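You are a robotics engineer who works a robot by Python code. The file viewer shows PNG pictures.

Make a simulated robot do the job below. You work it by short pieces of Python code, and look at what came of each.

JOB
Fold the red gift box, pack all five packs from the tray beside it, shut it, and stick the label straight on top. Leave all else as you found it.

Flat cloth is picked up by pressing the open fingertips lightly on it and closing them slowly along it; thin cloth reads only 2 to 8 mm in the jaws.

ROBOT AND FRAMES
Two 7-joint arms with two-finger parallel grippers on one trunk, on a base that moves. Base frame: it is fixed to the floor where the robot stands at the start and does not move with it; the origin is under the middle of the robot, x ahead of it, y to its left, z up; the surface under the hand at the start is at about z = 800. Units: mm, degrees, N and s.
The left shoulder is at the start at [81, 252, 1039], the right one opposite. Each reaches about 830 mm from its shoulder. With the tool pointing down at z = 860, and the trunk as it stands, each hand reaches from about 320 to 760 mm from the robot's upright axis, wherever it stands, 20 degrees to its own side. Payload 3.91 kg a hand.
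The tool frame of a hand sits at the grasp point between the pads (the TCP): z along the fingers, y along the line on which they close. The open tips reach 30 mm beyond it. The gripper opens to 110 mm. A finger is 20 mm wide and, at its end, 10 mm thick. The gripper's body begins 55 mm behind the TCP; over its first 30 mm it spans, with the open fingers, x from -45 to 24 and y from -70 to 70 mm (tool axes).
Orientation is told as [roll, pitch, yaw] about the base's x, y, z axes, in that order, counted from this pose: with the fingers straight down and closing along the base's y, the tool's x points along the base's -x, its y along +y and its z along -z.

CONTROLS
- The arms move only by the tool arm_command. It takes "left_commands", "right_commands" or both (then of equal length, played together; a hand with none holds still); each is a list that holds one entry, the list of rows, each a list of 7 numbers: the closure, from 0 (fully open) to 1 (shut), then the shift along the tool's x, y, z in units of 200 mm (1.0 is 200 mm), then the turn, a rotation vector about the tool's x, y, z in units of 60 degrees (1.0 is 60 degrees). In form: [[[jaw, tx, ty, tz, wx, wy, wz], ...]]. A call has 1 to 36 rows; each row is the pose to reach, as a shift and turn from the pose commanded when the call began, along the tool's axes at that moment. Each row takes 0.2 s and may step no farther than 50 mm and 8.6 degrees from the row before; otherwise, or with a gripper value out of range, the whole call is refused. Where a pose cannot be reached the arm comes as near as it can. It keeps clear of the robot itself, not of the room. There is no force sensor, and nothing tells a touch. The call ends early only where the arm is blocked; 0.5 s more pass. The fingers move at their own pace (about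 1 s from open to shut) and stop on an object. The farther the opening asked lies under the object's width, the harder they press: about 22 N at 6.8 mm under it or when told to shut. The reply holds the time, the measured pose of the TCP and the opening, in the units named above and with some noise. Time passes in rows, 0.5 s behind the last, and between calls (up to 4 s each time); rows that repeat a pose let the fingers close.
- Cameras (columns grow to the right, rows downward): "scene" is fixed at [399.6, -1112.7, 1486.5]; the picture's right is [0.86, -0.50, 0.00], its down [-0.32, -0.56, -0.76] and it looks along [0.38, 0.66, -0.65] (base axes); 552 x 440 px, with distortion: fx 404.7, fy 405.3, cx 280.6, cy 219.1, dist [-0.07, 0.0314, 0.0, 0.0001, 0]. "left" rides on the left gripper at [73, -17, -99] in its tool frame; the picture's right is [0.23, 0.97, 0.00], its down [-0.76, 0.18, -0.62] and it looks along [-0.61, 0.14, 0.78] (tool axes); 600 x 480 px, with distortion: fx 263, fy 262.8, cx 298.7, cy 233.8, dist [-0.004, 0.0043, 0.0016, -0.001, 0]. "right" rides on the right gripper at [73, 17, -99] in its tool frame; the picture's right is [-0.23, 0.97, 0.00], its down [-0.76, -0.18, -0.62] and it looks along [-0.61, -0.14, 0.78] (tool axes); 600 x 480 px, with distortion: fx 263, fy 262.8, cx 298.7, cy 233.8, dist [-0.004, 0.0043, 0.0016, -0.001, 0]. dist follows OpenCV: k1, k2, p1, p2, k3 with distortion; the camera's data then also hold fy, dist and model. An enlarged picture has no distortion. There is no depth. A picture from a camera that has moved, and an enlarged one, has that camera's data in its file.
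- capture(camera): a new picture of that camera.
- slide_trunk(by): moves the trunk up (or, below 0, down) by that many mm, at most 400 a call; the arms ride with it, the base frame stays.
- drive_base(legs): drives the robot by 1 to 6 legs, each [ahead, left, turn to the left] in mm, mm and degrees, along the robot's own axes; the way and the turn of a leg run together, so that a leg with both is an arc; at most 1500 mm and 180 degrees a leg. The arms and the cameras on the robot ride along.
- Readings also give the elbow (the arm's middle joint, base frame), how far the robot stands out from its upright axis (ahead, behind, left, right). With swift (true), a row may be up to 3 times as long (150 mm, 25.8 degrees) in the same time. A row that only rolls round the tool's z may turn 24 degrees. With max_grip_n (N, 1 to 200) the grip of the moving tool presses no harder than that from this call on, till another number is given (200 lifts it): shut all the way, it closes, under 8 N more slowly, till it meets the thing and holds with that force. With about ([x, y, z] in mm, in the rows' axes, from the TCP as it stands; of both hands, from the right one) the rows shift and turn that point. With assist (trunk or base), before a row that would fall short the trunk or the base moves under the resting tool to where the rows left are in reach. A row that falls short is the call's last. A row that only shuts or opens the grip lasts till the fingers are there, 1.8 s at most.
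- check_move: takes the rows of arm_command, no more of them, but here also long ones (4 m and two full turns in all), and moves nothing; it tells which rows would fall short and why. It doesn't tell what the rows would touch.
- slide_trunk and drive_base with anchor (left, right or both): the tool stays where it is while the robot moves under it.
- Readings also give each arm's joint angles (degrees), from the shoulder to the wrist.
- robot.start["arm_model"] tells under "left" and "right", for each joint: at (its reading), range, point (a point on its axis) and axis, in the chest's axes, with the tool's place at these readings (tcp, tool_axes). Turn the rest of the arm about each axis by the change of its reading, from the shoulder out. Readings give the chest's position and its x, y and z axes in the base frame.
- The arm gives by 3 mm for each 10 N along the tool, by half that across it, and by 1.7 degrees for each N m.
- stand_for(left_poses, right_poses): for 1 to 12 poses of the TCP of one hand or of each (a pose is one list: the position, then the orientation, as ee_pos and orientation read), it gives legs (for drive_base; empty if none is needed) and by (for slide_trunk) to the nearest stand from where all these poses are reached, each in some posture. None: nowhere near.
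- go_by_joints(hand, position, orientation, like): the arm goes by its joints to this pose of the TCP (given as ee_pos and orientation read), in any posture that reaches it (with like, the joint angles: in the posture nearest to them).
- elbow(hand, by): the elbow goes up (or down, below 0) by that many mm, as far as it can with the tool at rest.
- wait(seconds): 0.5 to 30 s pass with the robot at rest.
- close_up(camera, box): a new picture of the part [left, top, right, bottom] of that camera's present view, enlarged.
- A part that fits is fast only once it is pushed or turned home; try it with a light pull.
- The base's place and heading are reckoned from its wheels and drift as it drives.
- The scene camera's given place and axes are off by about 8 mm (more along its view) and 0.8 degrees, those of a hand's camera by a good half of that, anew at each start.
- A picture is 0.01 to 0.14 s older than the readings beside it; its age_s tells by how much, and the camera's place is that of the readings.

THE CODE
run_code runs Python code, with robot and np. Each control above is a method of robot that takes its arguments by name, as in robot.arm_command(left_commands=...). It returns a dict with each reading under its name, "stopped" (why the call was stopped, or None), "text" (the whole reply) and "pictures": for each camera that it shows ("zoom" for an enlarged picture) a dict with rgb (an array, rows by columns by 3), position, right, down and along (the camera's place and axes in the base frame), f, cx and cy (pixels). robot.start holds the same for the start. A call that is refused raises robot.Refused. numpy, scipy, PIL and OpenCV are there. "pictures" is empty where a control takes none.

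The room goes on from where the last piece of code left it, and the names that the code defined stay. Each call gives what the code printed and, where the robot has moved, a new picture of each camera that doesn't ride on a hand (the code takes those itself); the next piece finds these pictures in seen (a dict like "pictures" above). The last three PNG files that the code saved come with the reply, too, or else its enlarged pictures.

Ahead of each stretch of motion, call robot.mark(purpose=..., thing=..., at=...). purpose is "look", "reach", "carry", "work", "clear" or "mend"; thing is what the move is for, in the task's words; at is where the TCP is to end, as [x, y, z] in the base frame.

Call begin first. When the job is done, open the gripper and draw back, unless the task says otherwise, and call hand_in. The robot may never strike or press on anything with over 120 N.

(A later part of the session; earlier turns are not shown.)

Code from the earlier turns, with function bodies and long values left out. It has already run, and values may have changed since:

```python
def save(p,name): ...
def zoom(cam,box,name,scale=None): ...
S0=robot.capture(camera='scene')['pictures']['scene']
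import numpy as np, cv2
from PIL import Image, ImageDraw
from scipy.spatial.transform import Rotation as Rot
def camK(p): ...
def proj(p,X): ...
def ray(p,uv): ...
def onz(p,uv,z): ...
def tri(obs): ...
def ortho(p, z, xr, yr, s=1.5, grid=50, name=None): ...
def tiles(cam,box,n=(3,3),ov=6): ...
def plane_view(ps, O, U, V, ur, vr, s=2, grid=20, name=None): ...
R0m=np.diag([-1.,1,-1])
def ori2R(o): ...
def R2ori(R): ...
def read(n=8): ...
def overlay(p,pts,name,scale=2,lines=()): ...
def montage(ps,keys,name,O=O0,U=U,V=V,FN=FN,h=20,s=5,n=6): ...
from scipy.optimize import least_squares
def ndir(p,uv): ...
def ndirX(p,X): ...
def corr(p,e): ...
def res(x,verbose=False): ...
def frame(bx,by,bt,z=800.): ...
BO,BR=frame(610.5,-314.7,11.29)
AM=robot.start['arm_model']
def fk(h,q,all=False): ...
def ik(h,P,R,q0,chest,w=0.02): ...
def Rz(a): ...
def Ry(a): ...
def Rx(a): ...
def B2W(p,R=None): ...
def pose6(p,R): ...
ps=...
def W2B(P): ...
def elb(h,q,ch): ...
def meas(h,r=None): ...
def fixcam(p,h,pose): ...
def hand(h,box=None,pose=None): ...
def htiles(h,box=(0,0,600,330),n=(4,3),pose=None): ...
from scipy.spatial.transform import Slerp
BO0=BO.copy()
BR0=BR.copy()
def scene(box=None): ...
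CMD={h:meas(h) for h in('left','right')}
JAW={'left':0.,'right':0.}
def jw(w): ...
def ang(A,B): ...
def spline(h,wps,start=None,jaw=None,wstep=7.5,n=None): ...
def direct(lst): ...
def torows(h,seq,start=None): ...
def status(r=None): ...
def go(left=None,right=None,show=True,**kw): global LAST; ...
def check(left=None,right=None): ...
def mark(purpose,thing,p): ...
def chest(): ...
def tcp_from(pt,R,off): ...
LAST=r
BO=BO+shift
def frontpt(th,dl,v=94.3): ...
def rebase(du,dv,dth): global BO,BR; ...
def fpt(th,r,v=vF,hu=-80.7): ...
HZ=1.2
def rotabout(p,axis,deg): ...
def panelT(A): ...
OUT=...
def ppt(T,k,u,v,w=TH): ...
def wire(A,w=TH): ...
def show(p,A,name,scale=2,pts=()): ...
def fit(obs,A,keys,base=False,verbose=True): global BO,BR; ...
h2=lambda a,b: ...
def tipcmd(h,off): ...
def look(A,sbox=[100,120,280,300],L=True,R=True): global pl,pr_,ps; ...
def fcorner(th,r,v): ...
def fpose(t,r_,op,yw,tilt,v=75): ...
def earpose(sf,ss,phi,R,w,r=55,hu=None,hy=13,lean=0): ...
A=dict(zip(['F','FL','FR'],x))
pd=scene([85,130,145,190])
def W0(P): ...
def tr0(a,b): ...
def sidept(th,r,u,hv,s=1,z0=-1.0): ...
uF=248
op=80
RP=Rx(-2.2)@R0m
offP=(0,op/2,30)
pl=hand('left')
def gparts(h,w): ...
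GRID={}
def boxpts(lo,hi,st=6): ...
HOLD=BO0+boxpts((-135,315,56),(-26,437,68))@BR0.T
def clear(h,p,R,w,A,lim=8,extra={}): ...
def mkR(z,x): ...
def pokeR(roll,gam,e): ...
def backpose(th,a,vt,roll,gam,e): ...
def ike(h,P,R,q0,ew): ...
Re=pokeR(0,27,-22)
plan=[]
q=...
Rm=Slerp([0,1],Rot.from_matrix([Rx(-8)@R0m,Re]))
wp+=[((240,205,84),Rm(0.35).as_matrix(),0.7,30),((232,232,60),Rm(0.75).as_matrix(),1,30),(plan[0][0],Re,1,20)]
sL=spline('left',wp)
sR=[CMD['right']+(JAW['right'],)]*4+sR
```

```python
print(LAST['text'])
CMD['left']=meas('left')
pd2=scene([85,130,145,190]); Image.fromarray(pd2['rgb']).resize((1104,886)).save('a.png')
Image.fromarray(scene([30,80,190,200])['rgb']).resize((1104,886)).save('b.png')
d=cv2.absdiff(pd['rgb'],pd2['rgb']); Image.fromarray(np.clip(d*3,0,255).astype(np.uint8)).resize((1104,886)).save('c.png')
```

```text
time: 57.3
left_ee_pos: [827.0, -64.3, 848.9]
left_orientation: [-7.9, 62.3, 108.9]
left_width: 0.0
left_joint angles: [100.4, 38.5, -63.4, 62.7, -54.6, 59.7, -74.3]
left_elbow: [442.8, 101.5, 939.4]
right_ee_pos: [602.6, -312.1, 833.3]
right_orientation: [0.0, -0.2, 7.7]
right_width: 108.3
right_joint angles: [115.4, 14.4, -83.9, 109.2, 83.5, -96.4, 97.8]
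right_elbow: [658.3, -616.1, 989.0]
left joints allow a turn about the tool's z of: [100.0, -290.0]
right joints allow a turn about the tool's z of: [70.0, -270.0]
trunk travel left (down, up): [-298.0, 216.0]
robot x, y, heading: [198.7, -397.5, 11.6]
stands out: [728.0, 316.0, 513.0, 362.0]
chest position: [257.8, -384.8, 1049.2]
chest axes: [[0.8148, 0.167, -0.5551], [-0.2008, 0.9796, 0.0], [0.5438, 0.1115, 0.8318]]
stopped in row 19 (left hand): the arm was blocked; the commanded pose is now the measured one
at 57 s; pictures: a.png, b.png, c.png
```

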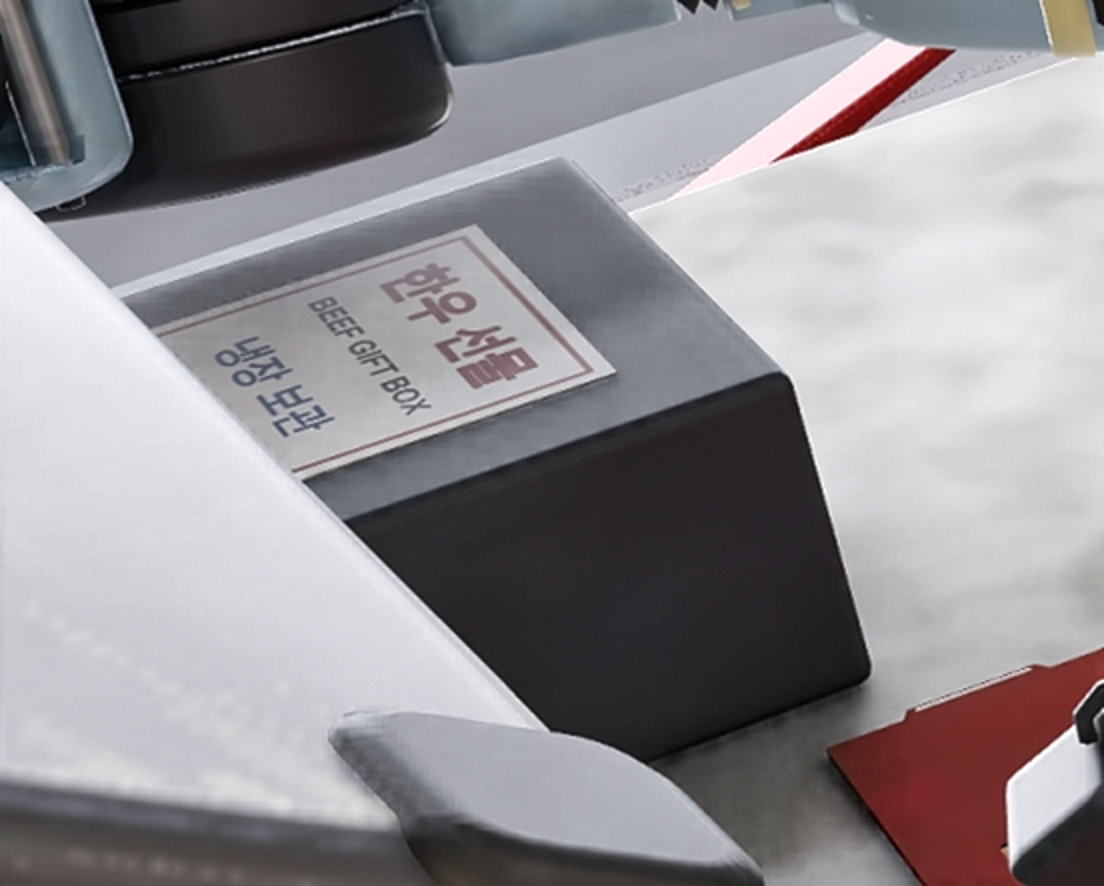

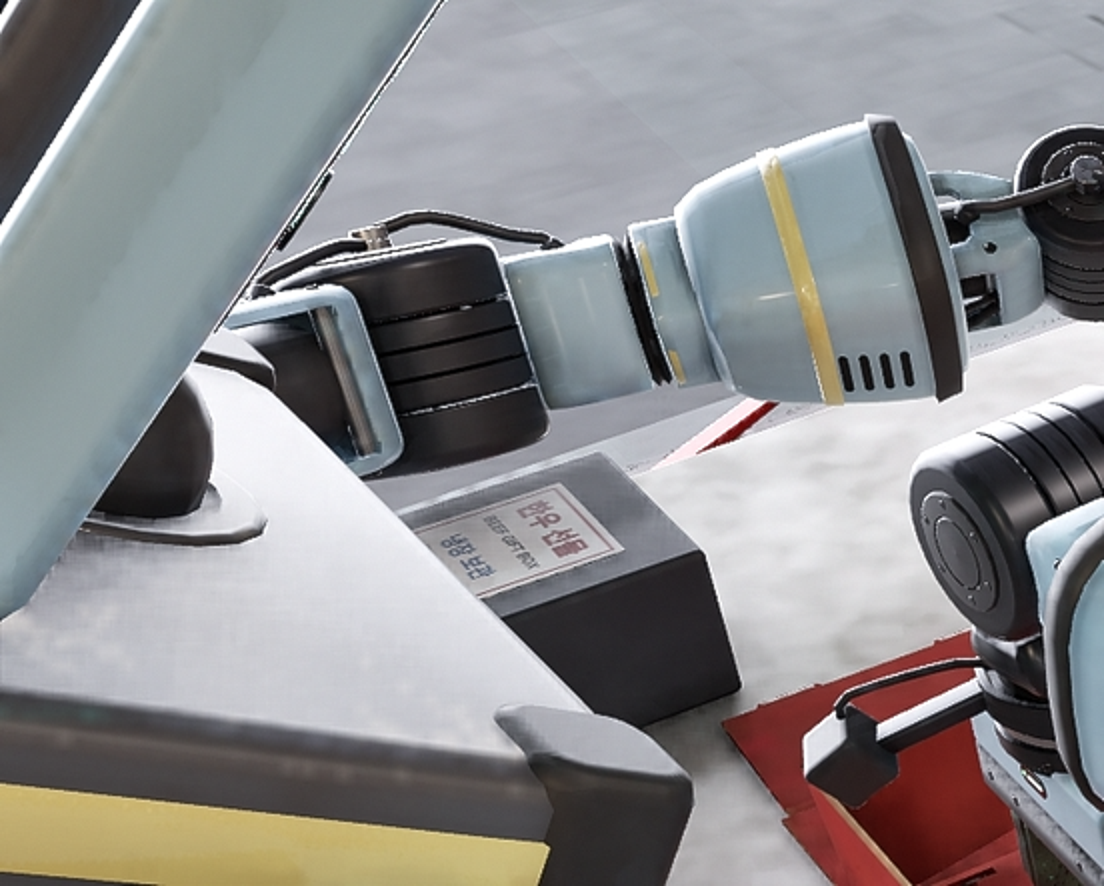

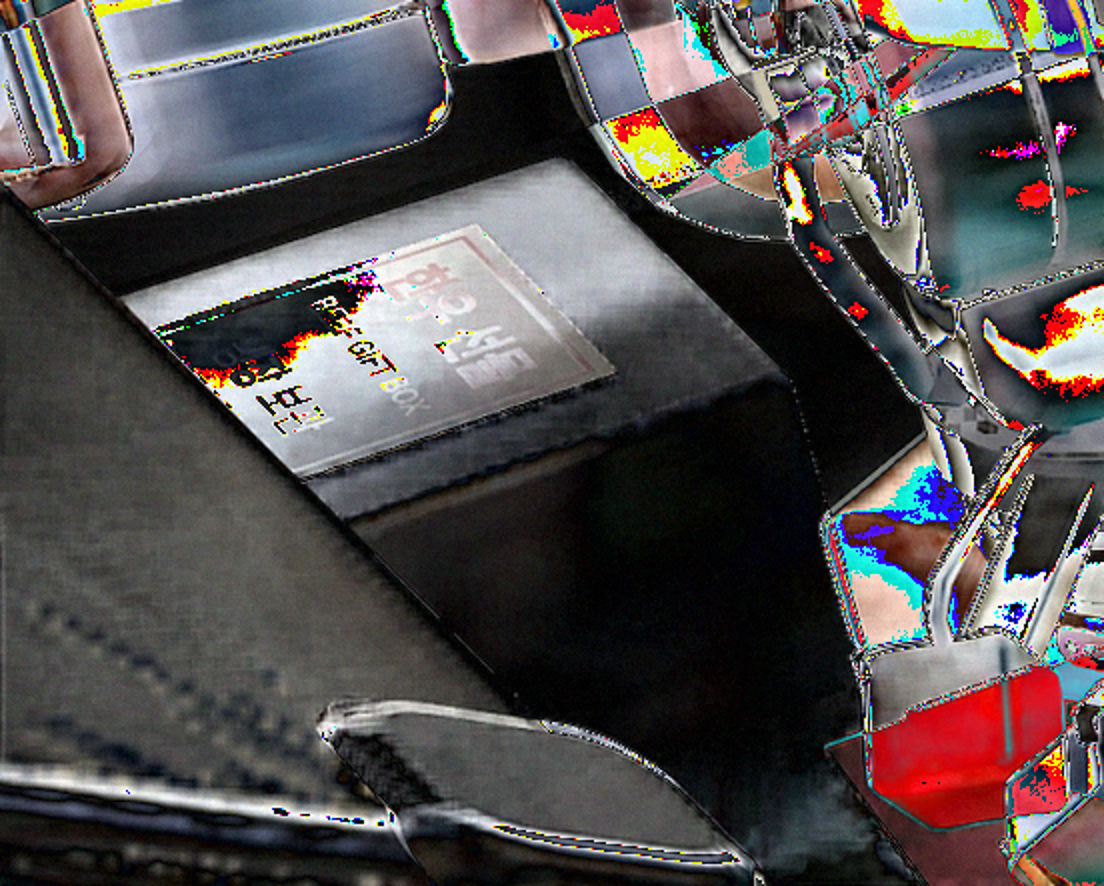

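```python
def track(h,seq,q,start=None,sub=3,ch=None):
    cp,cR=ch or chest(); q=np.array(q,float); out=[]; P0,R0_=start or CMD[h]; rg=np.array(AM[h]['range'])
    for P,R,j in seq:
        sl=Slerp([0,1],Rot.from_matrix([R0_,R]))
        for t in np.arange(1,sub+1)/sub:
            Pc=cR.T@(P0+(P-P0)*t-cp); Rc=cR.T@sl(t).as_matrix()
            for it in range(3):
                p,r,pts=fk(h,q,True); e=np.r_[Pc-p,Rot.from_matrix(Rc@r.T).as_rotvec()*200]; J=np.zeros((6,7))
                for i in range(7):
                    dq=q.copy(); dq[i]+=0.01; p2,r2=fk(h,dq); J[:,i]=np.r_[p2-p,Rot.from_matrix(r2@r.T).as_rotvec()*200]/0.01
                q=np.clip(q+J.T@np.linalg.solve(J@J.T+1e-2*np.eye(6),e),rg[:,0],rg[:,1])
        P0,R0_=P,R; out.append((q.copy(),W2B(cp+cR@fk(h,q,True)[2][3])))
    return out
st=B2W(tcp_from(sidept(72,63,uF,116.8,z0=-2),RP,offP),RP)
for (q,e),s in list(zip(track('left',sL,[127,-3,-84,26,-92,94,-154],start=st),sL))[-6:]: print(W2B(s[0]).round(0),q.round(0),e.round(0))
plan=[(tcp_from((240,192,15),Re,(0,0,30)),Re,dict(B=0,fL=33)),(tcp_from((248,167,14),Re,(0,0,30)),Re,dict(B=0,fL=33))]
for th,a,vt,roll,gam,e in((9,168,137,5,24,-18),(19,164,110,14,17,-12),(32,154,106,30,10,-3),(48,138,106,47,0,9),(64,118,106,63,-8,18),(78,95,106,77,-13,24),(90,76,108,87,-15,28),(105,68,110,90,-14,31),(120,66,110,90,-13,33),(135,66,110,90,-13,34),(147,66,110,90,-13,35)):
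    p,R=backpose(th,a,vt,roll,gam,e); plan.append((p,R,dict(B=th,lid=min(0,100-th-(th-100)*0.25) if th>100 else 0,fL=33)))
for ew in (230,270):
    q,e1,e2=ike('left',*CMD['left'],np.array(LAST['left_joint angles']),ew); print('start',q.round(0))
    for (q,e),(p,R,a_) in zip(track('left',direct([(p,R,1) for p,R,a_ in plan]),q),plan): print(a_['B'],q.round(0),e.round(0),clear('left',p,R,0,dict(A,**a_),lim=4) if ew==230 else '')
```

```text
[233. 231.  66.] [ 109.   29.  -63.   45.  -65.   84. -100.] [-86. 390. 176.]
[232. 232.  60.] [107.  31. -61.  49. -63.  80. -94.] [-95. 402. 164.]
[231. 232.  54.] [104.  33. -60.  53. -61.  75. -88.] [-106.  413.  152.]
[230. 230.  46.] [101.  35. -59.  57. -60.  70. -81.] [-117.  423.  141.]
[229. 227.  37.] [ 98.  37. -59.  61. -59.  64. -75.] [-128.  431.  129.]
[228. 223.  27.] [ 95.  39. -59.  65. -59.  58. -69.] [-139.  438.  119.]
start [ 124.   39. -111.   63.  -11.   49.  -95.]
0 [ 122.   40. -111.   65.   -9.   44.  -93.] [-115.  444.  220.] {}
0 [ 122.   37. -111.   64.   -9.   42.  -92.] [-104.  430.  218.] {'tip/fL': 3.3, 'fing/fL': 3.8}
9 [ 118.   34. -106.   60.   -8.   45. -100.] [-97. 416. 200.] {}
19 [ 113.   33.  -98.   59.   -5.   49. -113.] [-95. 408. 182.] {'tip/lid': -2.5, 'tip/fL': -2.4, 'fing/fL': 0.7}
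32 [ 111.   33.  -91.   58.   -6.   60. -130.] [-97. 407. 172.] {'tip/lid': -2.2, 'tip/fL': -2.2, 'fing/fL': 2.7}
48 [ 112.   30.  -88.   53.  -10.   76. -145.] [-88. 395. 177.] {'tip/lid': -0.1, 'tip/fL': -0.1}
64 [ 114.   32.  -88.   59.  -16.   81. -155.] [-90. 403. 190.] {'tip/lid': 0.0, 'tip/fL': 1.3}
78 [ 116.   36.  -89.   69.  -23.   79. -163.] [-101.  422.  200.] {'tip/lid': 0.0, 'tip/fL': 2.0}
90 [ 117.   40.  -90.   78.  -30.   73. -167.] [-114.  440.  208.] {'tip/B': -0.1, 'tip/lid': 0.4, 'tip/fL': 3.4}
105 [ 119.   43.  -92.   87.  -34.   67. -165.] [-127.  457.  215.] {'tip/B': 0.1, 'tip/lid': 3.5}
120 [ 119.   46.  -93.   92.  -36.   64. -162.] [-136.  467.  218.] {'tip/B': 1.0}
135 [ 119.   47.  -94.   96.  -38.   62. -161.] [-143.  473.  216.] {'tip/B': 1.0}
147 [ 119.   48.  -95.   98.  -39.   60. -160.] [-146.  476.  215.] {'tip/B': 0.8}
start [ 134.   35. -133.   63.   13.   49. -108.]
0 [ 132.   35. -132.   65.   15.   45. -107.] [-102.  426.  258.] 
0 [ 131.   32. -132.   64.   16.   43. -106.] [-92. 412. 256.] 
9 [ 127.   30. -126.   60.   17.   46. -113.] [-85. 401. 237.] 
19 [ 123.   30. -119.   59.   18.   50. -125.] [-84. 398. 220.] 
32 [ 121.   31. -113.   58.   15.   61. -141.] [-86. 401. 211.] 
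48 [ 121.   29. -110.   53.    9.   76. -154.] [-80. 390. 215.] 
64 [ 125.   30. -111.   59.    2.   80. -165.] [-83. 397. 233.] 
78 [ 128.   34. -111.   69.   -7.   76. -172.] [-94. 416. 248.] 
90 [ 127.   38. -107.   78.  -17.   70. -172.] [-109.  436.  247.] 
105 [ 128.   42. -106.   87.  -23.   64. -172.] [-123.  453.  251.] 
120 [ 130.   44. -108.   92.  -25.   60. -170.] [-132.  462.  255.] 
135 [ 130.   46. -109.   96.  -27.   57. -169.] [-137.  468.  255.] 
147 [ 130.   46. -110.   98.  -28.   56. -168.] [-140.  470.  254.]
at 57 s; pictures: none, as the robot has not moved
```

```python
mark('mend','left elbow, clear of the label holder',W2B(CMD['left'][0]))
r=robot.elbow(hand='left',by=95); LAST=r; status(); CMD['left']=meas('left')
def elbmin(h,seq): 
    t=track(h,seq,LAST[h+'_joint angles'],sub=1); e=np.array([a[1] for a in t]); q=np.array([a[0] for a in t]); print('elbow min w',e[:,2].min().round(0),'end',e[-1].round(0),'q min',q.min(0).round(0),'max',q.max(0).round(0)); return e[:,2].min()
sL=spline('left',[(p,R,1,st) for (p,R,a_),st in zip(plan[:6],(14,14,16,20,24,24))]); print(len(sL))
check(left=sL)
if elbmin('left',sL)>160:
    mark('work','lid and back wall of the red gift box',W2B(sL[-1][0]))
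    go(left=sL)
A.update(B=45,lid=6,fL=33); look(A,sbox=[130,100,330,280],R=False)
```

```text
left at [234.4 223.   49. ] err [0.2 0.2 0.1] rot [0. 0. 0.] w 0.0 q [ 126.   39. -113.   63.   -9.   49.  -96.] elb [-110.  438.  231.]
right at [-20.6   6.7  33.2] err [-0.6  1.7 11.2] rot [ 0.  -0.2  0.2] w 108.3 q [116.  14. -84. 109.  84. -97.  98.] elb [  -8. -301.  191.]
t 59.2 stopped None chest [258.9, -383.1, 1044.9]
13
every row is in reach
elbow min w 173.0 end [-87. 399. 177.] q min [ 112.   31. -113.   55.   -9.   42. -145.] max [124.  40. -90.  66.  -4.  75. -93.]
["left joints allow a turn about the tool's z of: [30.0, -340.0]"]
left at [187.  134.5 103.8] err [ 0.1 -0.8  2.5] rot [ 0.1  0.1 -0.2] w 0.0 q [ 112.   31.  -89.   54.  -10.   76. -145.] elb [-89. 400. 180.]
right at [-20.7   6.6  33.4] err [-0.7  1.6 11.4] rot [ 0.  -0.2  0.2] w 108.2 q [115.  14. -84. 109.  84. -96.  98.] elb [  -7. -300.  191.]
t 62.9 stopped None chest [257.5, -383.7, 1049.0]
at 63 s; pictures: scene, a.png, b.png
```

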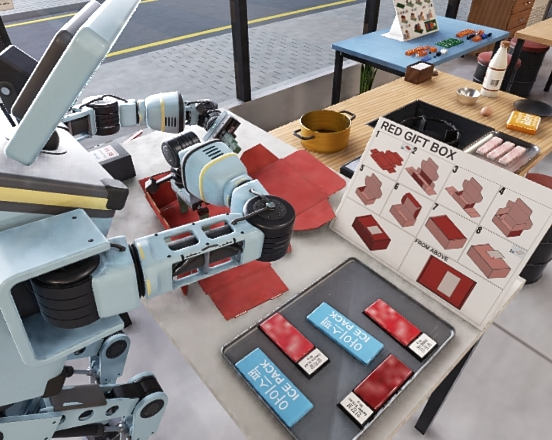

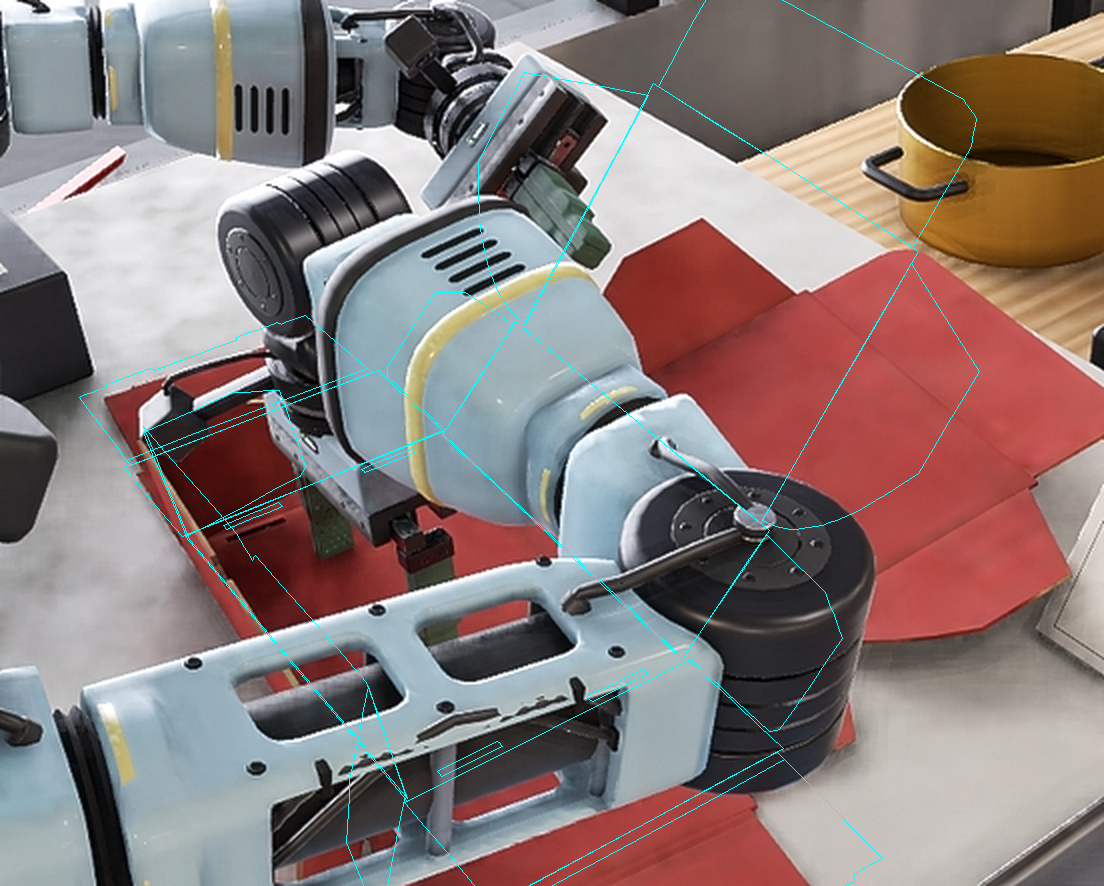

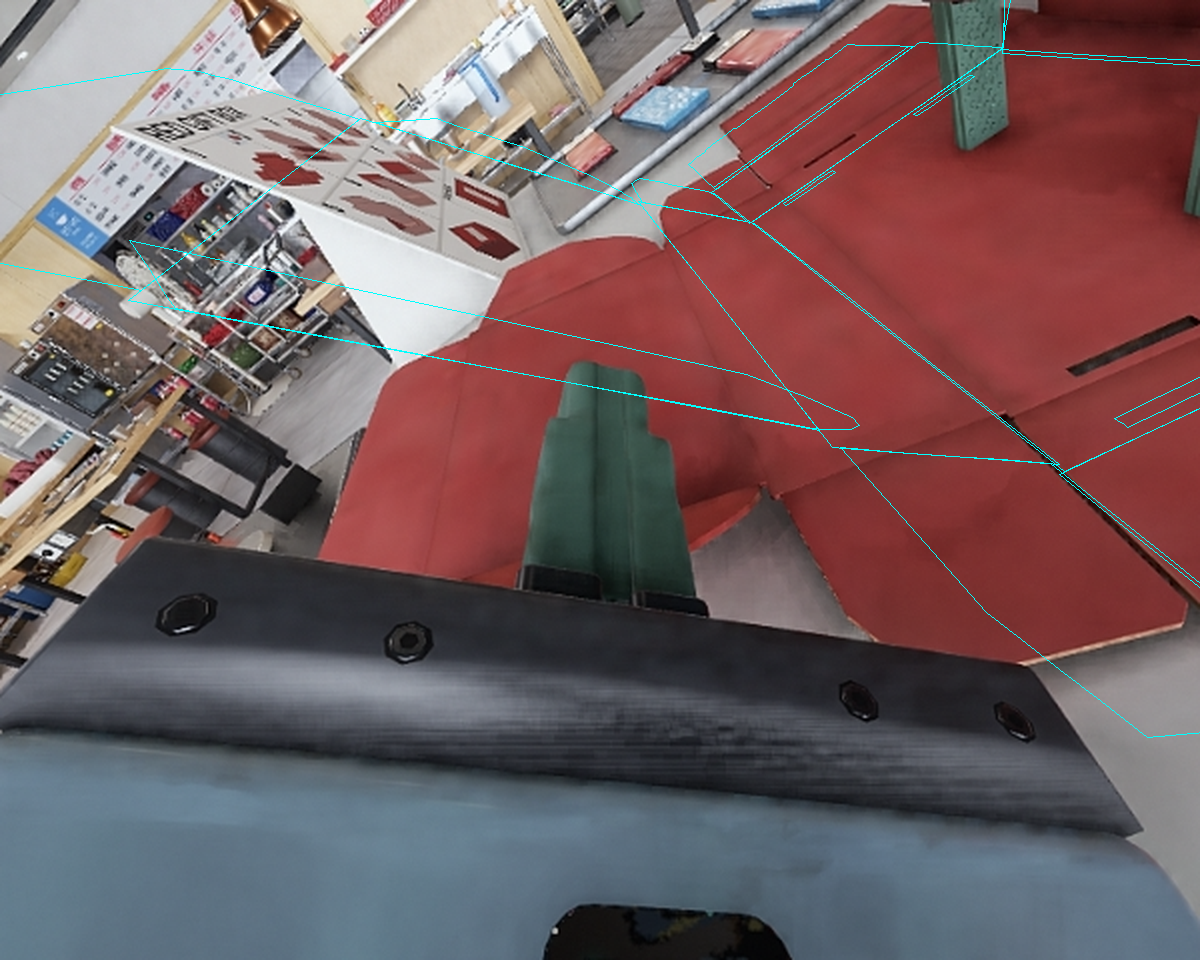

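```python
pr_=hand('right')
obs=[(ps,h2(700,217),'fL',290.6,189),(ps,h2(807,290),'lid',323,117.6),(ps,h2(1038,486),'lid',323,-117.6),(ps,h2(1071,571),'fR',290.6,-189),(ps,h2(103,392),'iL',-76,295.7),
     (pl,h2(1067,369),'base',60.2,119.6),(pl,h2(1185,623),'BL',89.5,202.7),(pl,h2(1023,662),'BL',144.8,202.7)]
A.update(B=0,lid=0,fL=40)
x=fit(obs,A,['fL'],base=True); rebase(*x[1:]); A.update(fL=x[0]); print(W0(BO),np.degrees(np.arctan2(BR[1,0],BR[0,0])))
show(scene([100,130,360,330]),A,'a.png'); show(pr_,A,'b.png')
S1=robot.capture(camera='scene')['pictures']['scene']
Image.fromarray(np.clip(cv2.absdiff(S0['rgb'],S1['rgb']).astype(int)*3,0,255).astype(np.uint8)).resize((1104,880)).save('c.png')
```

```text
{'fL': np.float64(51.2)} base [  1.08 -24.11   0.84] res mm [  5.8  11.   -9.5  19.9   4.1   4.9  12.    4.8  -8.3  16.7  -5.2   4.   12.    1.9 -15.3  19.7]
[ 11.02 -24.96   0.  ] 8.36178599102146
at 63 s; pictures: a.png, b.png, c.png
```

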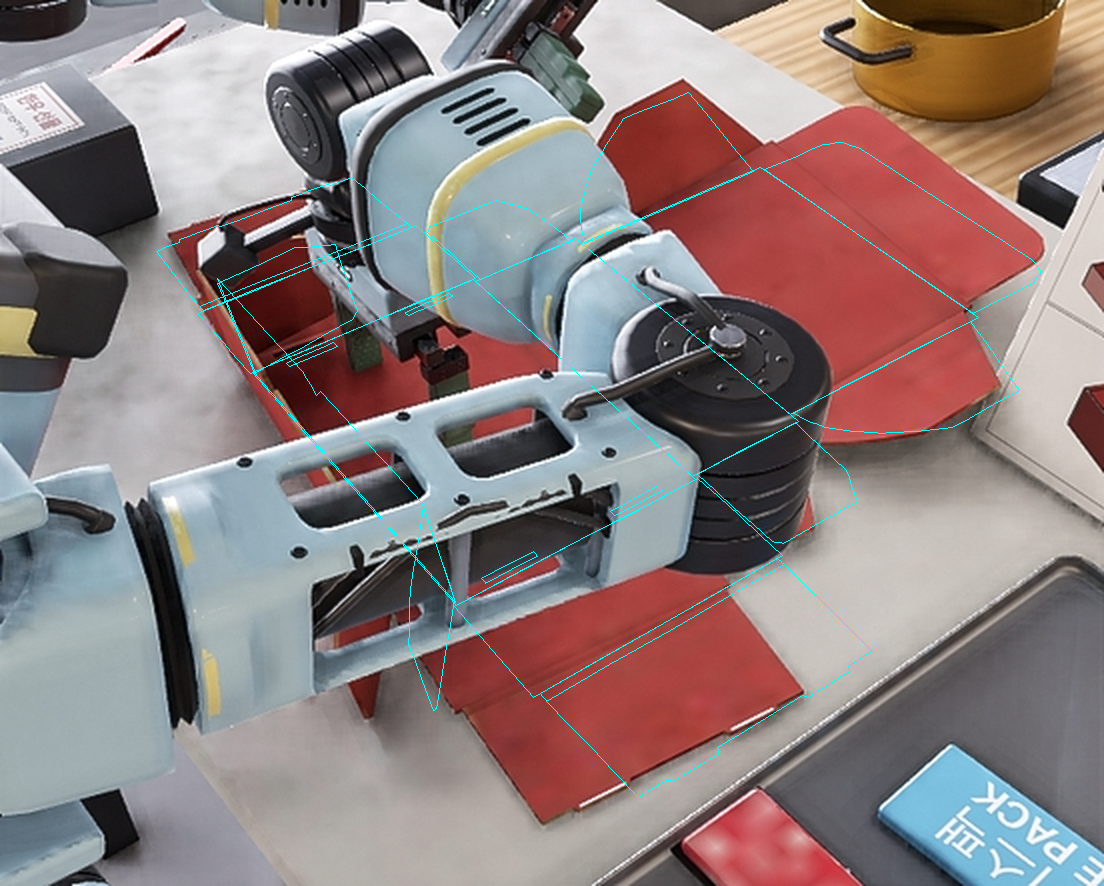

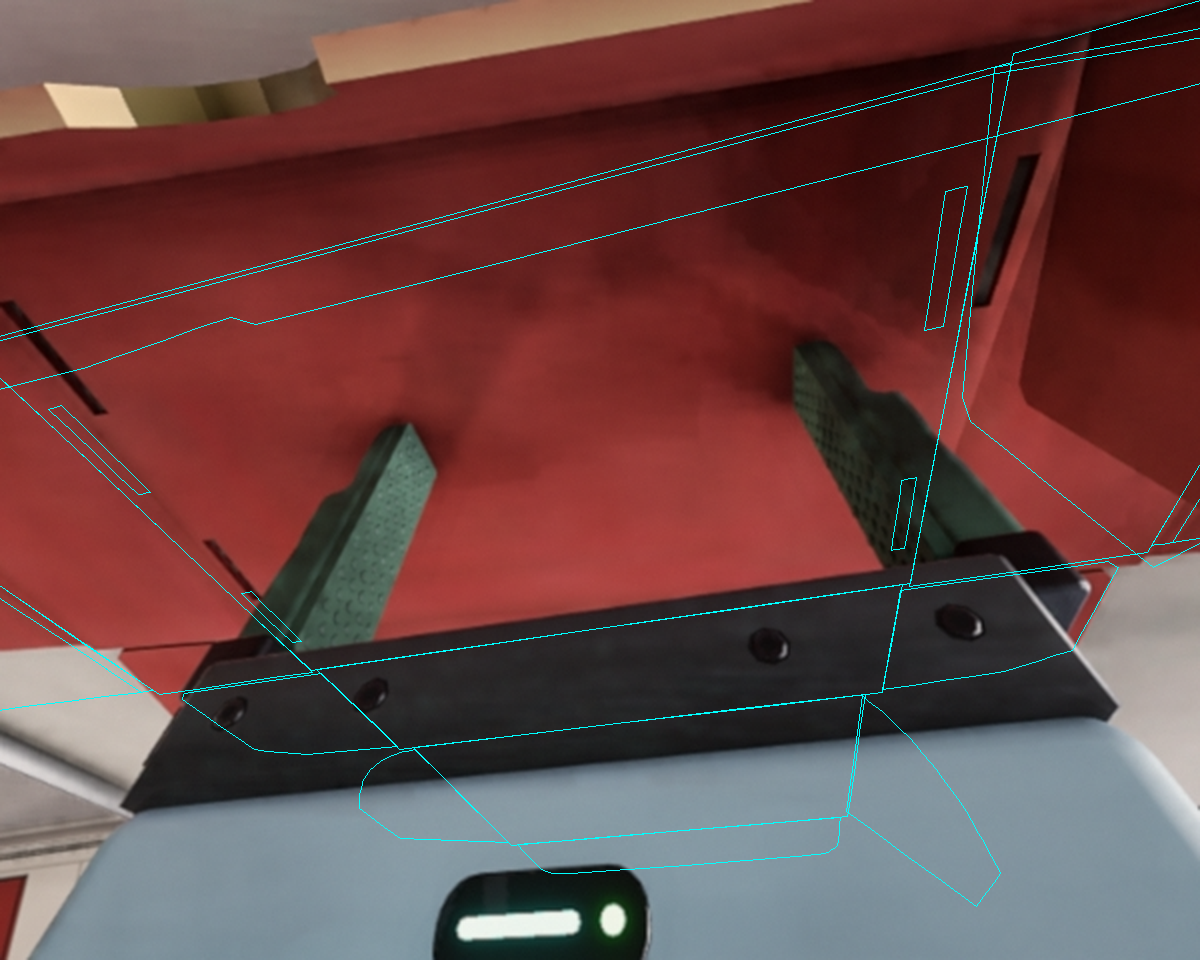

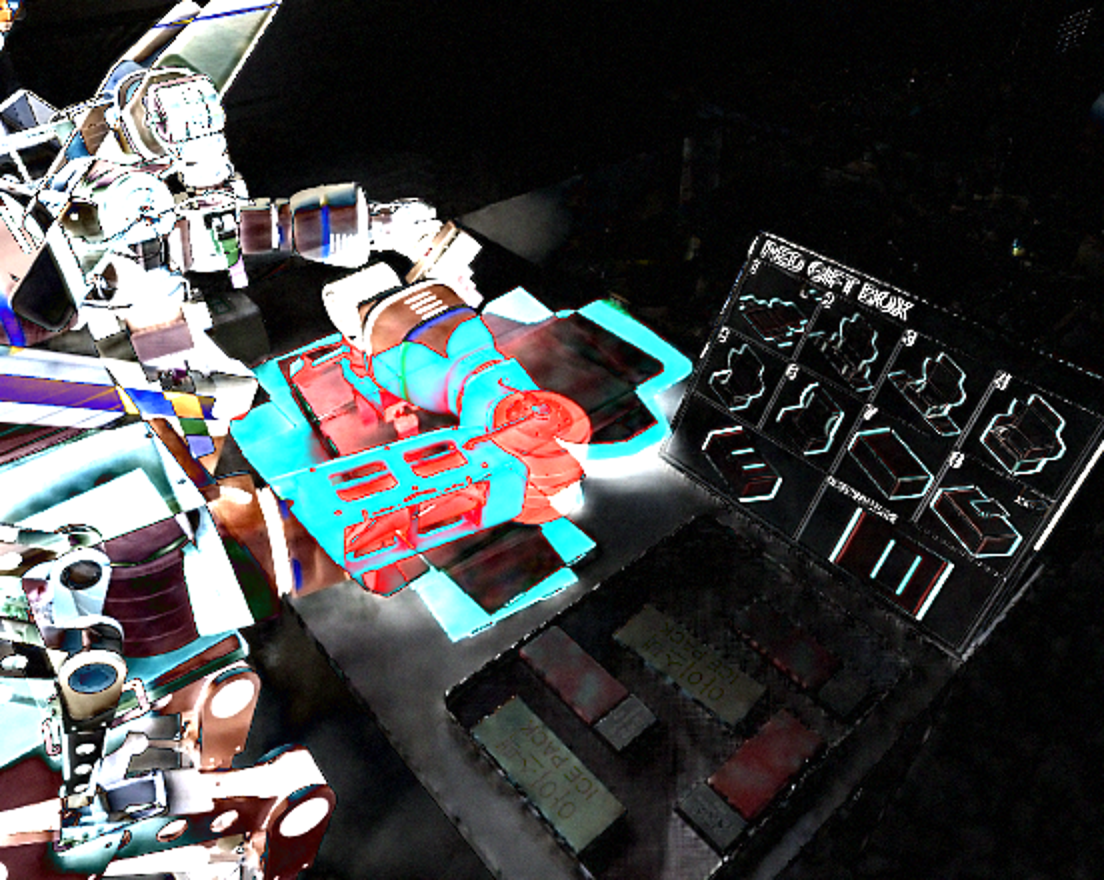

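```python
ps2=scene([100,130,360,330])
obs+=[(pr_,h2(1040,155),'base',-60.2,124.2),(pr_,h2(972,308),'base',-26.3,119.6),(pr_,h2(107,412),'base',-26.3,-119.6),(pr_,h2(216,540),'base',26.3,-119.6),(ps2,h2(541,821),'iR',-76,-295.7),(ps2,h2(802,692),'iR',76,-295.7),(pr_,h2(328,82),'F',-162.6,10.5)]
x=fit(obs,A,['fL','fR','B','lid','F'],base=True); rebase(*x[5:]); A.update(zip(['fL','fR','B','lid','F'],x)); print(W0(BO),np.degrees(np.arctan2(BR[1,0],BR[0,0])))
show(ps2,A,'a.png'); show(pl,A,'b.png'); show(scene([295,170,375,250]),A,'c.png')
T=panelT(A); print([W0(ppt(T,'fR',u,v)).round(0) for u,v in((233,-189),(290.6,-189))],W0(ppt(T,'tuck',393,-107)).round(0))
```

```text
{'fL': np.float64(27.5), 'fR': np.float64(2.9), 'B': np.float64(27.6), 'lid': np.float64(-27.1), 'F': np.float64(82.7)} base [-15.89   8.32  -5.82] res mm [ -0.7  -0.2  -6.2   0.9  -5.5  -0.9  -4.2  -0.2   0.2   4.4   2.3   2.    5.2  -0.7 -18.1  -3.9  -0.3  -0.2  -0.9   0.2   2.2   1.2   0.4  -0.1   0.1   0.3
   0.6  -0.7  -0.5   0.2]
[ -4.42 -15.84   0.  ] 2.5423181880979198
[array([ 188., -237.,   44.]), array([ 245., -245.,   45.])] [ 359. -180.   42.]
at 63 s; pictures: a.png, b.png, c.png
```

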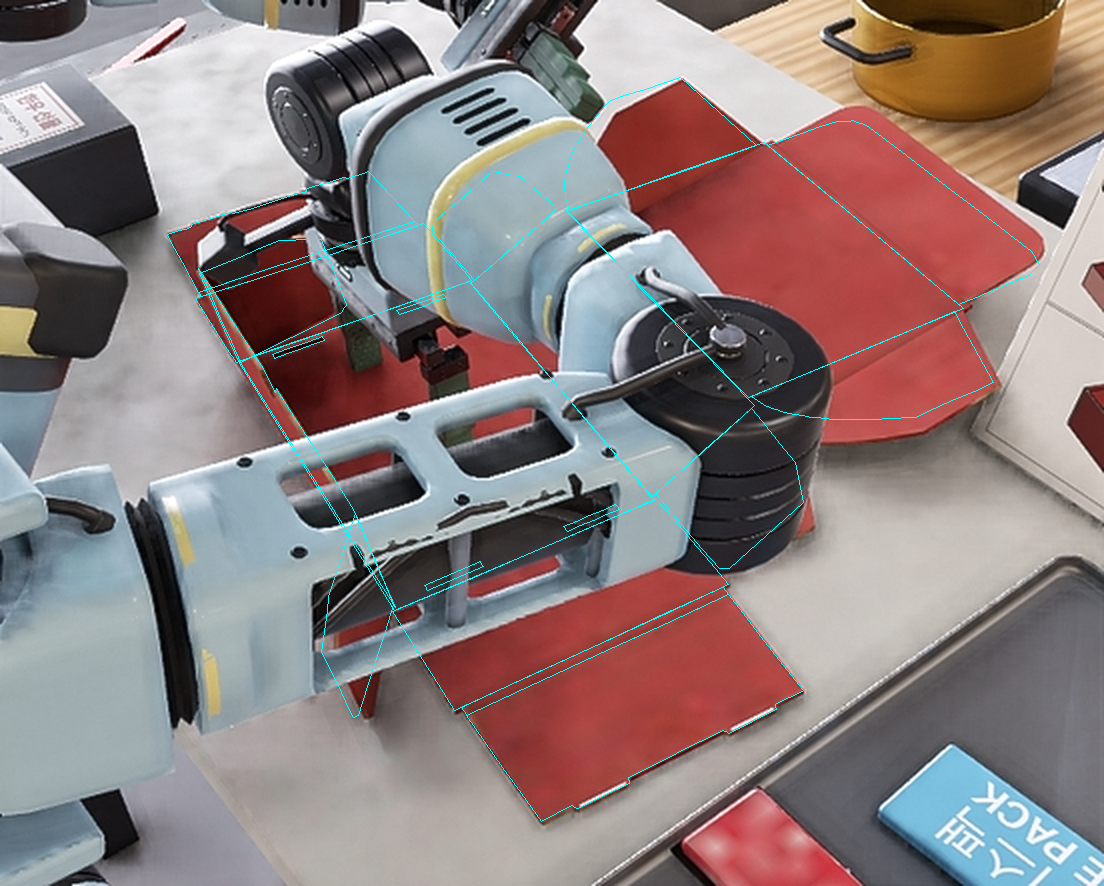

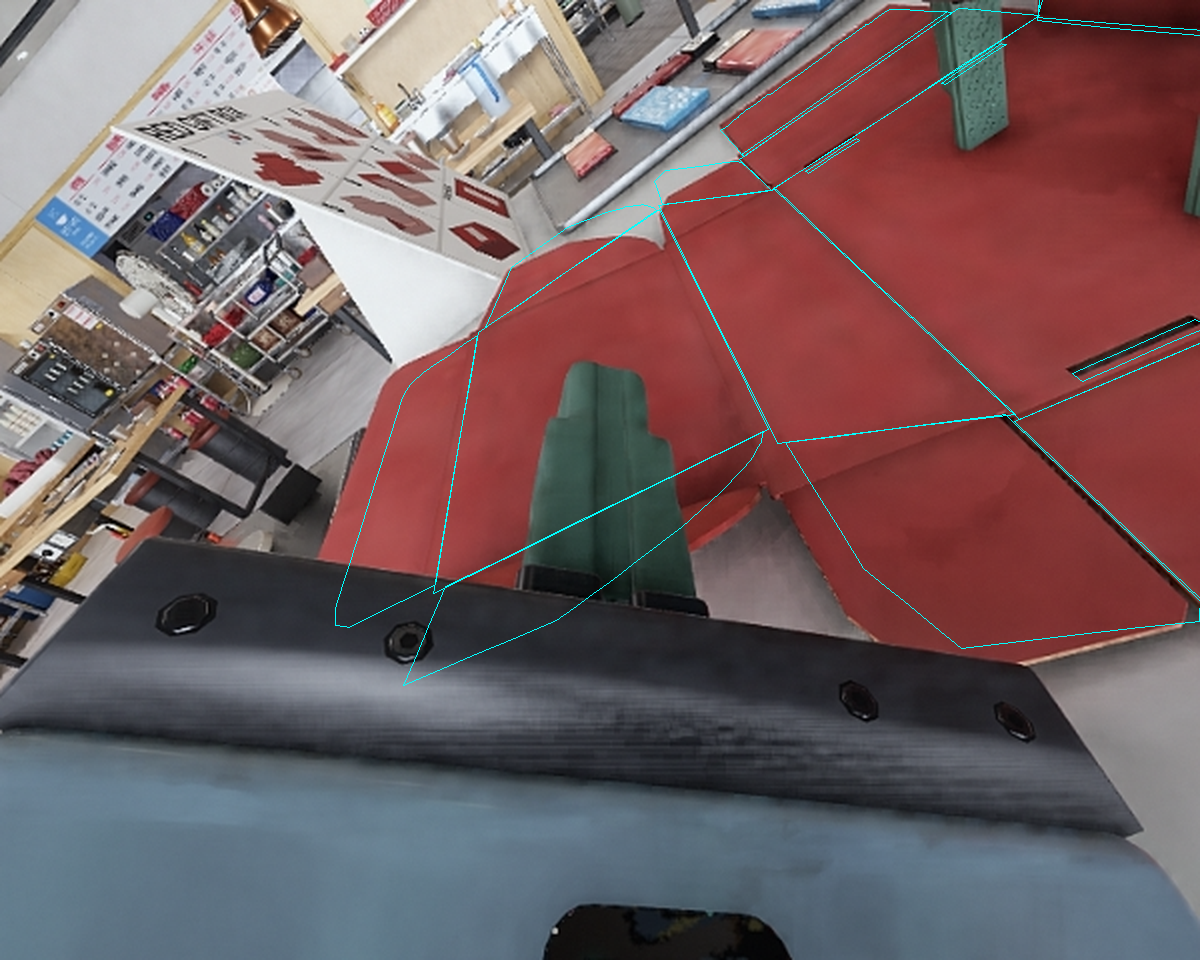

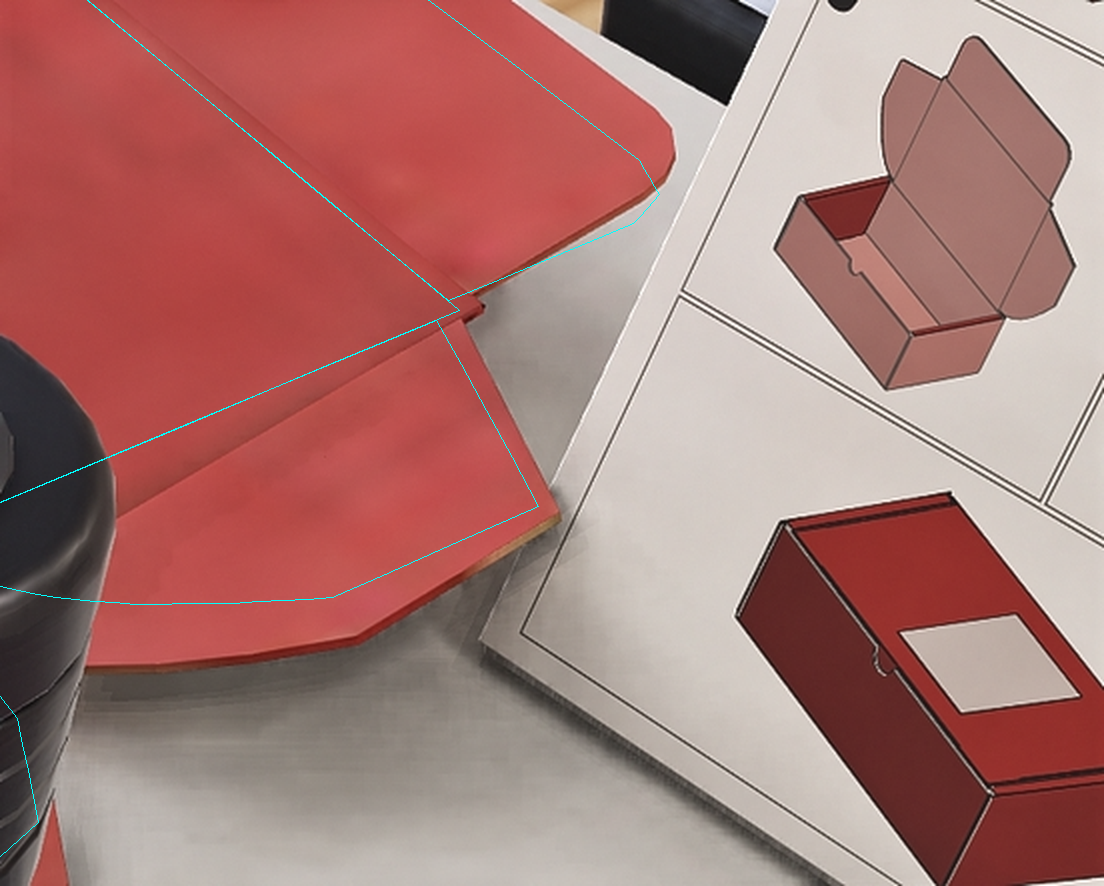

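```python
pz=scene([295,170,375,250])
obs2=[o for o in obs if not (o[2]=='BL' and o[3]==144.8)]+[(pl,h2(780,497),'B',163,125.6),(pl,h2(662,243),'B',163,-125.6),(pz,h2(559,514),'fR',290.6,-189),(pz,h2(356,635),'fR',233,-189),(pz,h2(482,303),'lid',323,-117.6),(ps2,h2(612,119),'fL',233,189)]
A.update(B=8,lid=0,fL=40,fR=0)
x=fit(obs2,A,['fL','fR','B','lid','F'],base=True); rebase(*x[5:]); A.update(zip(['fL','fR','B','lid','F'],x)); print(W0(BO),np.degrees(np.arctan2(BR[1,0],BR[0,0])))
show(ps2,A,'a.png'); show(pl,A,'b.png')
T=panelT(A); print([W0(ppt(T,'fR',u,v)).round(0) for u,v in((233,-189),(290.6,-189))],W0(ppt(T,'tuck',393,-107)).round(0))
# card corners
def trB(o): X,e=tri(o); return W0(X).round(1),e
Sfull=scene()
print('card top left',trB([(Sfull,(379.5,116)),(pl,h2(110,127))]),'card bottom left',W0(onz(pz,[h2(480,640)],803)[0]).round(1))
print('L',W2B(meas('left')[0]),'R',W2B(meas('right')[0]))
```

```text
{'fL': np.float64(30.9), 'fR': np.float64(4.6), 'B': np.float64(7.9), 'lid': np.float64(2.3), 'F': np.float64(82.8)} base [-0.12 -0.38 -0.16] res mm [ 1.5  2.7 -0.5 -0.7 -0.4 -2.4 -0.1  1.   0.9  4.2  1.4  1.8  0.7  0.8 -0.8  0.2 -1.3  0.5  1.4  0.8 -0.5 -0.5 -0.7  0.9  0.1  0.  -0.7  0.2 -0.8 -0.6  2.6
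  0.6 -0.5 -0.5 -0.9 -0.2 -0.3  0.3  2.1 -2.2]
[ -4.6  -16.19   0.  ] 2.3863700701292805
[array([ 193., -238.,   32.]), array([ 249., -247.,   42.])] [ 363. -182.   54.]
card top left (array([ 385.8, -235.6,  266.7]), [1.2, 1.2]) card bottom left [ 238.5 -237.3    3. ]
L [187.75 168.36 103.8 ] R [-7.69 22.37 33.4 ]
at 63 s; pictures: a.png, b.png
```

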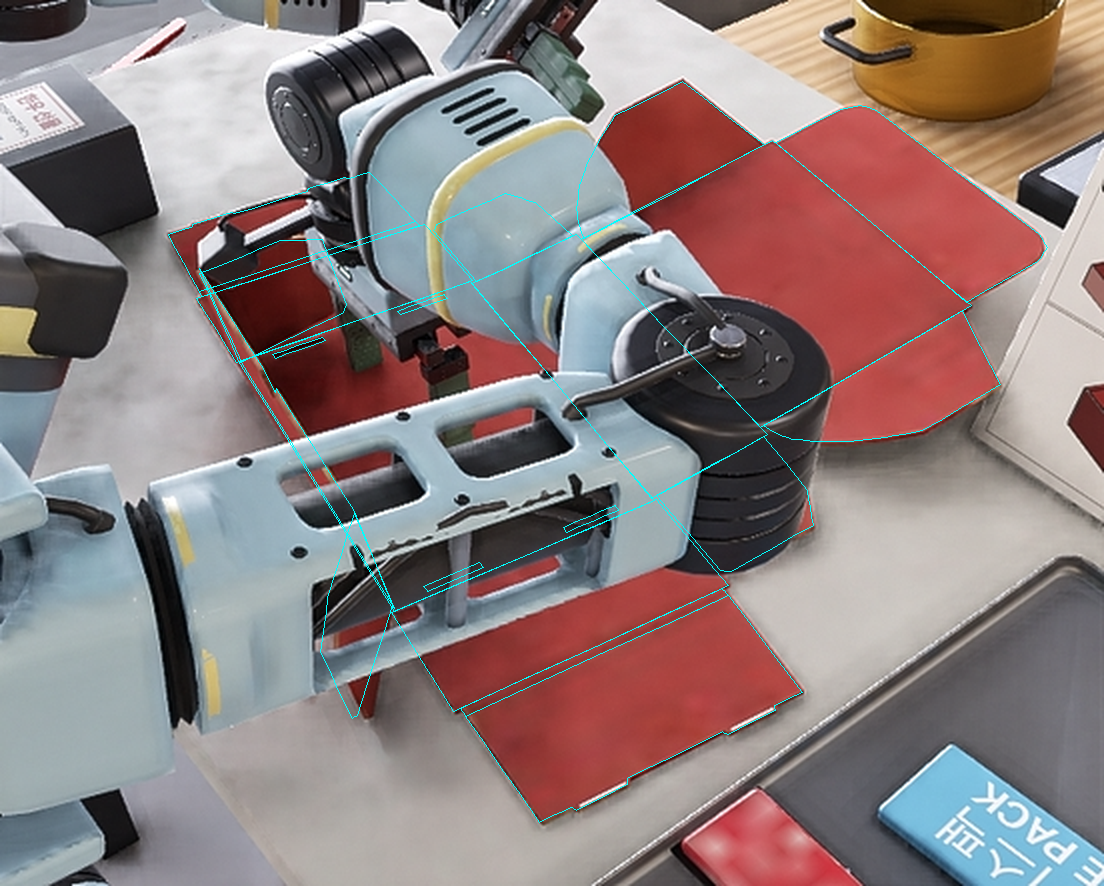

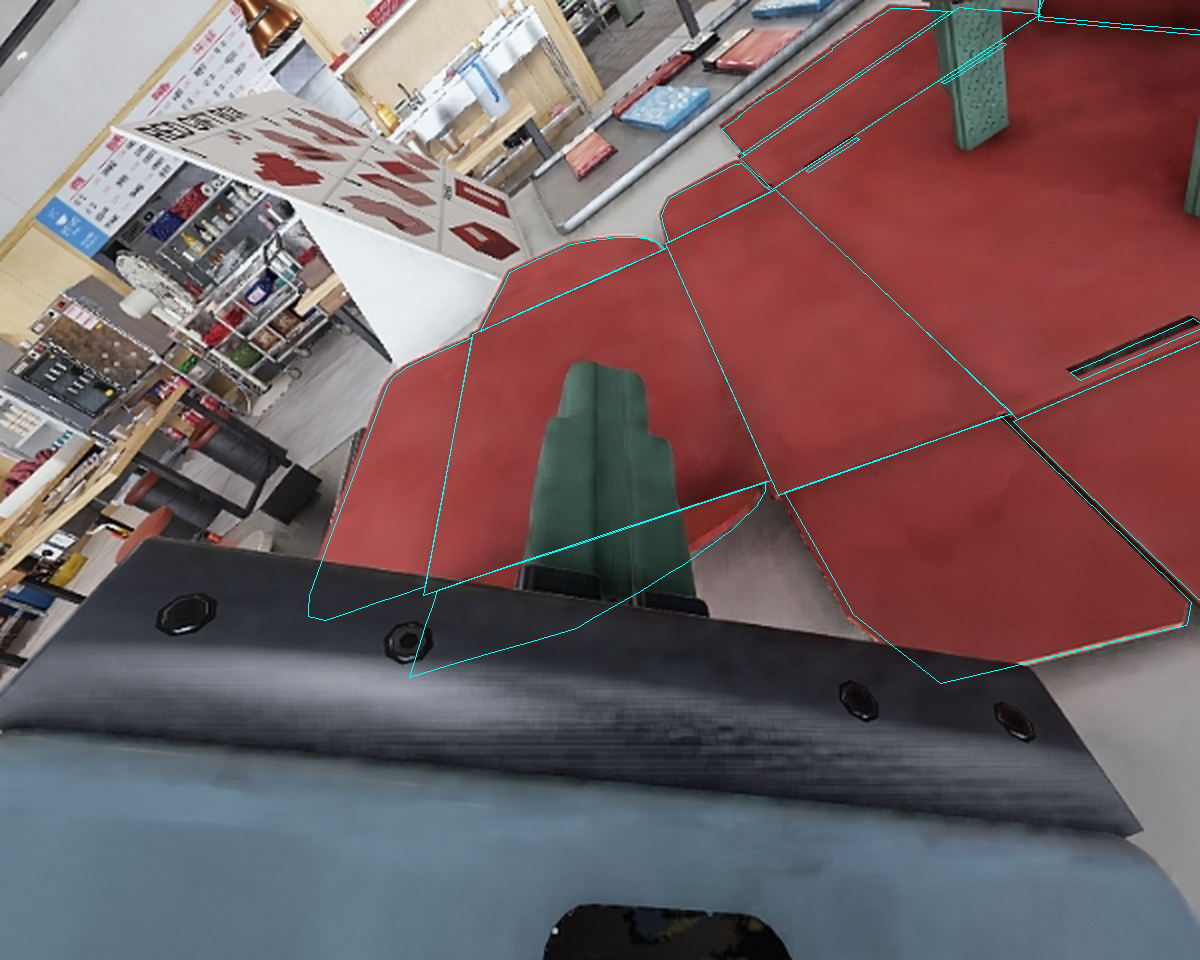

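```python
Re=pokeR(8,23,-16)
plan=[(tcp_from((250,200,17),Re,(0,0,30)),Re,dict()),(tcp_from((263,150,15.5),Re,(0,0,30)),Re,dict()),(tcp_from((274,102,15.5),Re,(0,0,30)),Re,dict())]
def backpose(th,a,vt,roll,gam,e):
    R=pokeR(roll,gam,e); t=np.radians(th); ad=np.array([np.cos(t),0,np.sin(t)]); n=np.array([-np.sin(t),0,np.cos(t)])
    cs=[np.array([sx,sy,30.]) for sx in(-10,10) for sy in(-10,10)]; h=np.array([n@(R@c) for c in cs]); wts=np.exp((h-h.max())/0.7); c=(np.array(cs)*wts[:,None]).sum(0)/wts.sum()
    pt=np.array([81.5,vt,HZ])+a*ad-(1.2+max(0,(117.6-vt)*np.tan(np.radians(gam))))*n; return tcp_from(pt,R,c),R
for th,a,vt,roll,gam,e in((20,188,99,18,17,-12),(33,176,98,31,9,-4),(48,155,98,47,0,8),(64,128,99,62,-8,18),(78,100,101,75,-13,25),(90,77,104,83,-16,29),(105,68,106,86,-15,32),(120,66,107,88,-14,33),(135,66,107,89,-13,34),(147,66,107,90,-13,35)):
    p,R=backpose(th,a,vt,roll,gam,e); plan.append((p,R,dict(B=th,lid=min(0,100-th-(th-100)*0.45) if th>100 else 0)))
pc=W2B(CMD['left'][0]); Rc=BR.T@CMD['left'][1]; Rm=Slerp([0,1],Rot.from_matrix([Rc,Re]))
wp0=[(pc+[12,52,-2],Rm(0.3).as_matrix(),1,25),((234,234,62),Rm(0.75).as_matrix(),1,25)]+[(p,R,1,st) for (p,R,_),st in zip(plan[:3],(20,25,18))]
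sL=spline('left',wp0); print(len(sL))
for P,R,j in sL: print(W2B(P).round(0),clear('left',W2B(P),BR.T@R,0,A,lim=6))
sL2=spline('left',[(p,R,1,22) for p,R,_ in plan[3:]],start=sL[-1][:2])
for p,R,a_ in plan[3:]: print(a_['B'],p.round(0),clear('left',p,R,0,dict(A,**a_),lim=6))
elbmin('left',sL); elbmin('left',sL+sL2); check(left=sL+sL2)
```

```text
12
[192. 199. 101.] {}
[198. 219. 100.] {}
[208. 227.  94.] {}
[221. 232.  81.] {}
[233. 234.  65.] {}
[237. 232.  45.] {}
[241. 227.  28.] {'block/table': 3.5}
[246. 209.  27.] {'tip/table': 5.4, 'block/table': 2.6}
[253. 181.  26.] {'tip/table': 4.9, 'block/table': 2.1}
[258. 161.  26.] {'tip/table': 4.9, 'block/table': 2.1}
[262. 143.  26.] {'tip/table': 4.9, 'tip/lid': 2.0, 'tip/fL': 2.0, 'fing/fL': 3.0, 'clamp/fL': 4.1, 'body/fL': -1.1, 'block/table': 2.1}
[265. 129.  26.] {'tip/table': 4.9, 'tip/lid': -3.1, 'tip/fL': -3.0, 'fing/lid': -1.4, 'fing/fL': -3.4, 'clamp/fL': -2.2, 'body/fL': -12.5, 'block/table': 2.1}
20 [259. 131.  58.] {'tip/lid': -0.7, 'tip/fL': -0.8, 'fing/lid': 1.4, 'fing/fL': -0.4, 'body/fL': -4.0}
33 [236. 129.  90.] {'tip/lid': -0.3, 'tip/fL': -0.2, 'fing/lid': 3.1, 'fing/fL': 1.0}
48 [198. 127. 114.] {'tip/lid': -0.1, 'tip/fL': -0.1, 'fing/lid': 1.9, 'fing/fL': 1.8}
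64 [157. 125. 121.] {'tip/lid': 0.1, 'tip/fL': 2.5, 'fing/lid': 4.2, 'fing/fL': 4.2}
78 [124. 123. 111.] {'tip/lid': -0.1, 'tip/fL': 3.8}
90 [103. 122.  96.] {'tip/B': 0.4, 'tip/lid': 0.5, 'tip/fL': 4.8}
105 [ 84. 123.  88.] {'tip/B': 0.1, 'tip/lid': 4.4}
120 [ 67. 124.  81.] {'tip/B': 0.9}
135 [ 53. 124.  72.] {'tip/B': 1.0, 'cam/fL': 4.3}
147 [ 43. 123.  62.] {'tip/B': 0.8, 'cam/fL': 0.8}
elbow min w 181.0 end [-82. 359. 181.] q min [ 113.   21. -102.   47.   -9.   50. -140.] max [ 115.   35.  -90.   53.   -8.   76. -104.]
elbow min w 170.0 end [-155.  463.  213.] q min [ 111.   21. -102.   46.  -39.   50. -164.] max [ 119.   43.  -88.   96.   -7.   85. -104.]
every row is in reach
at 63 s; pictures: scene
```

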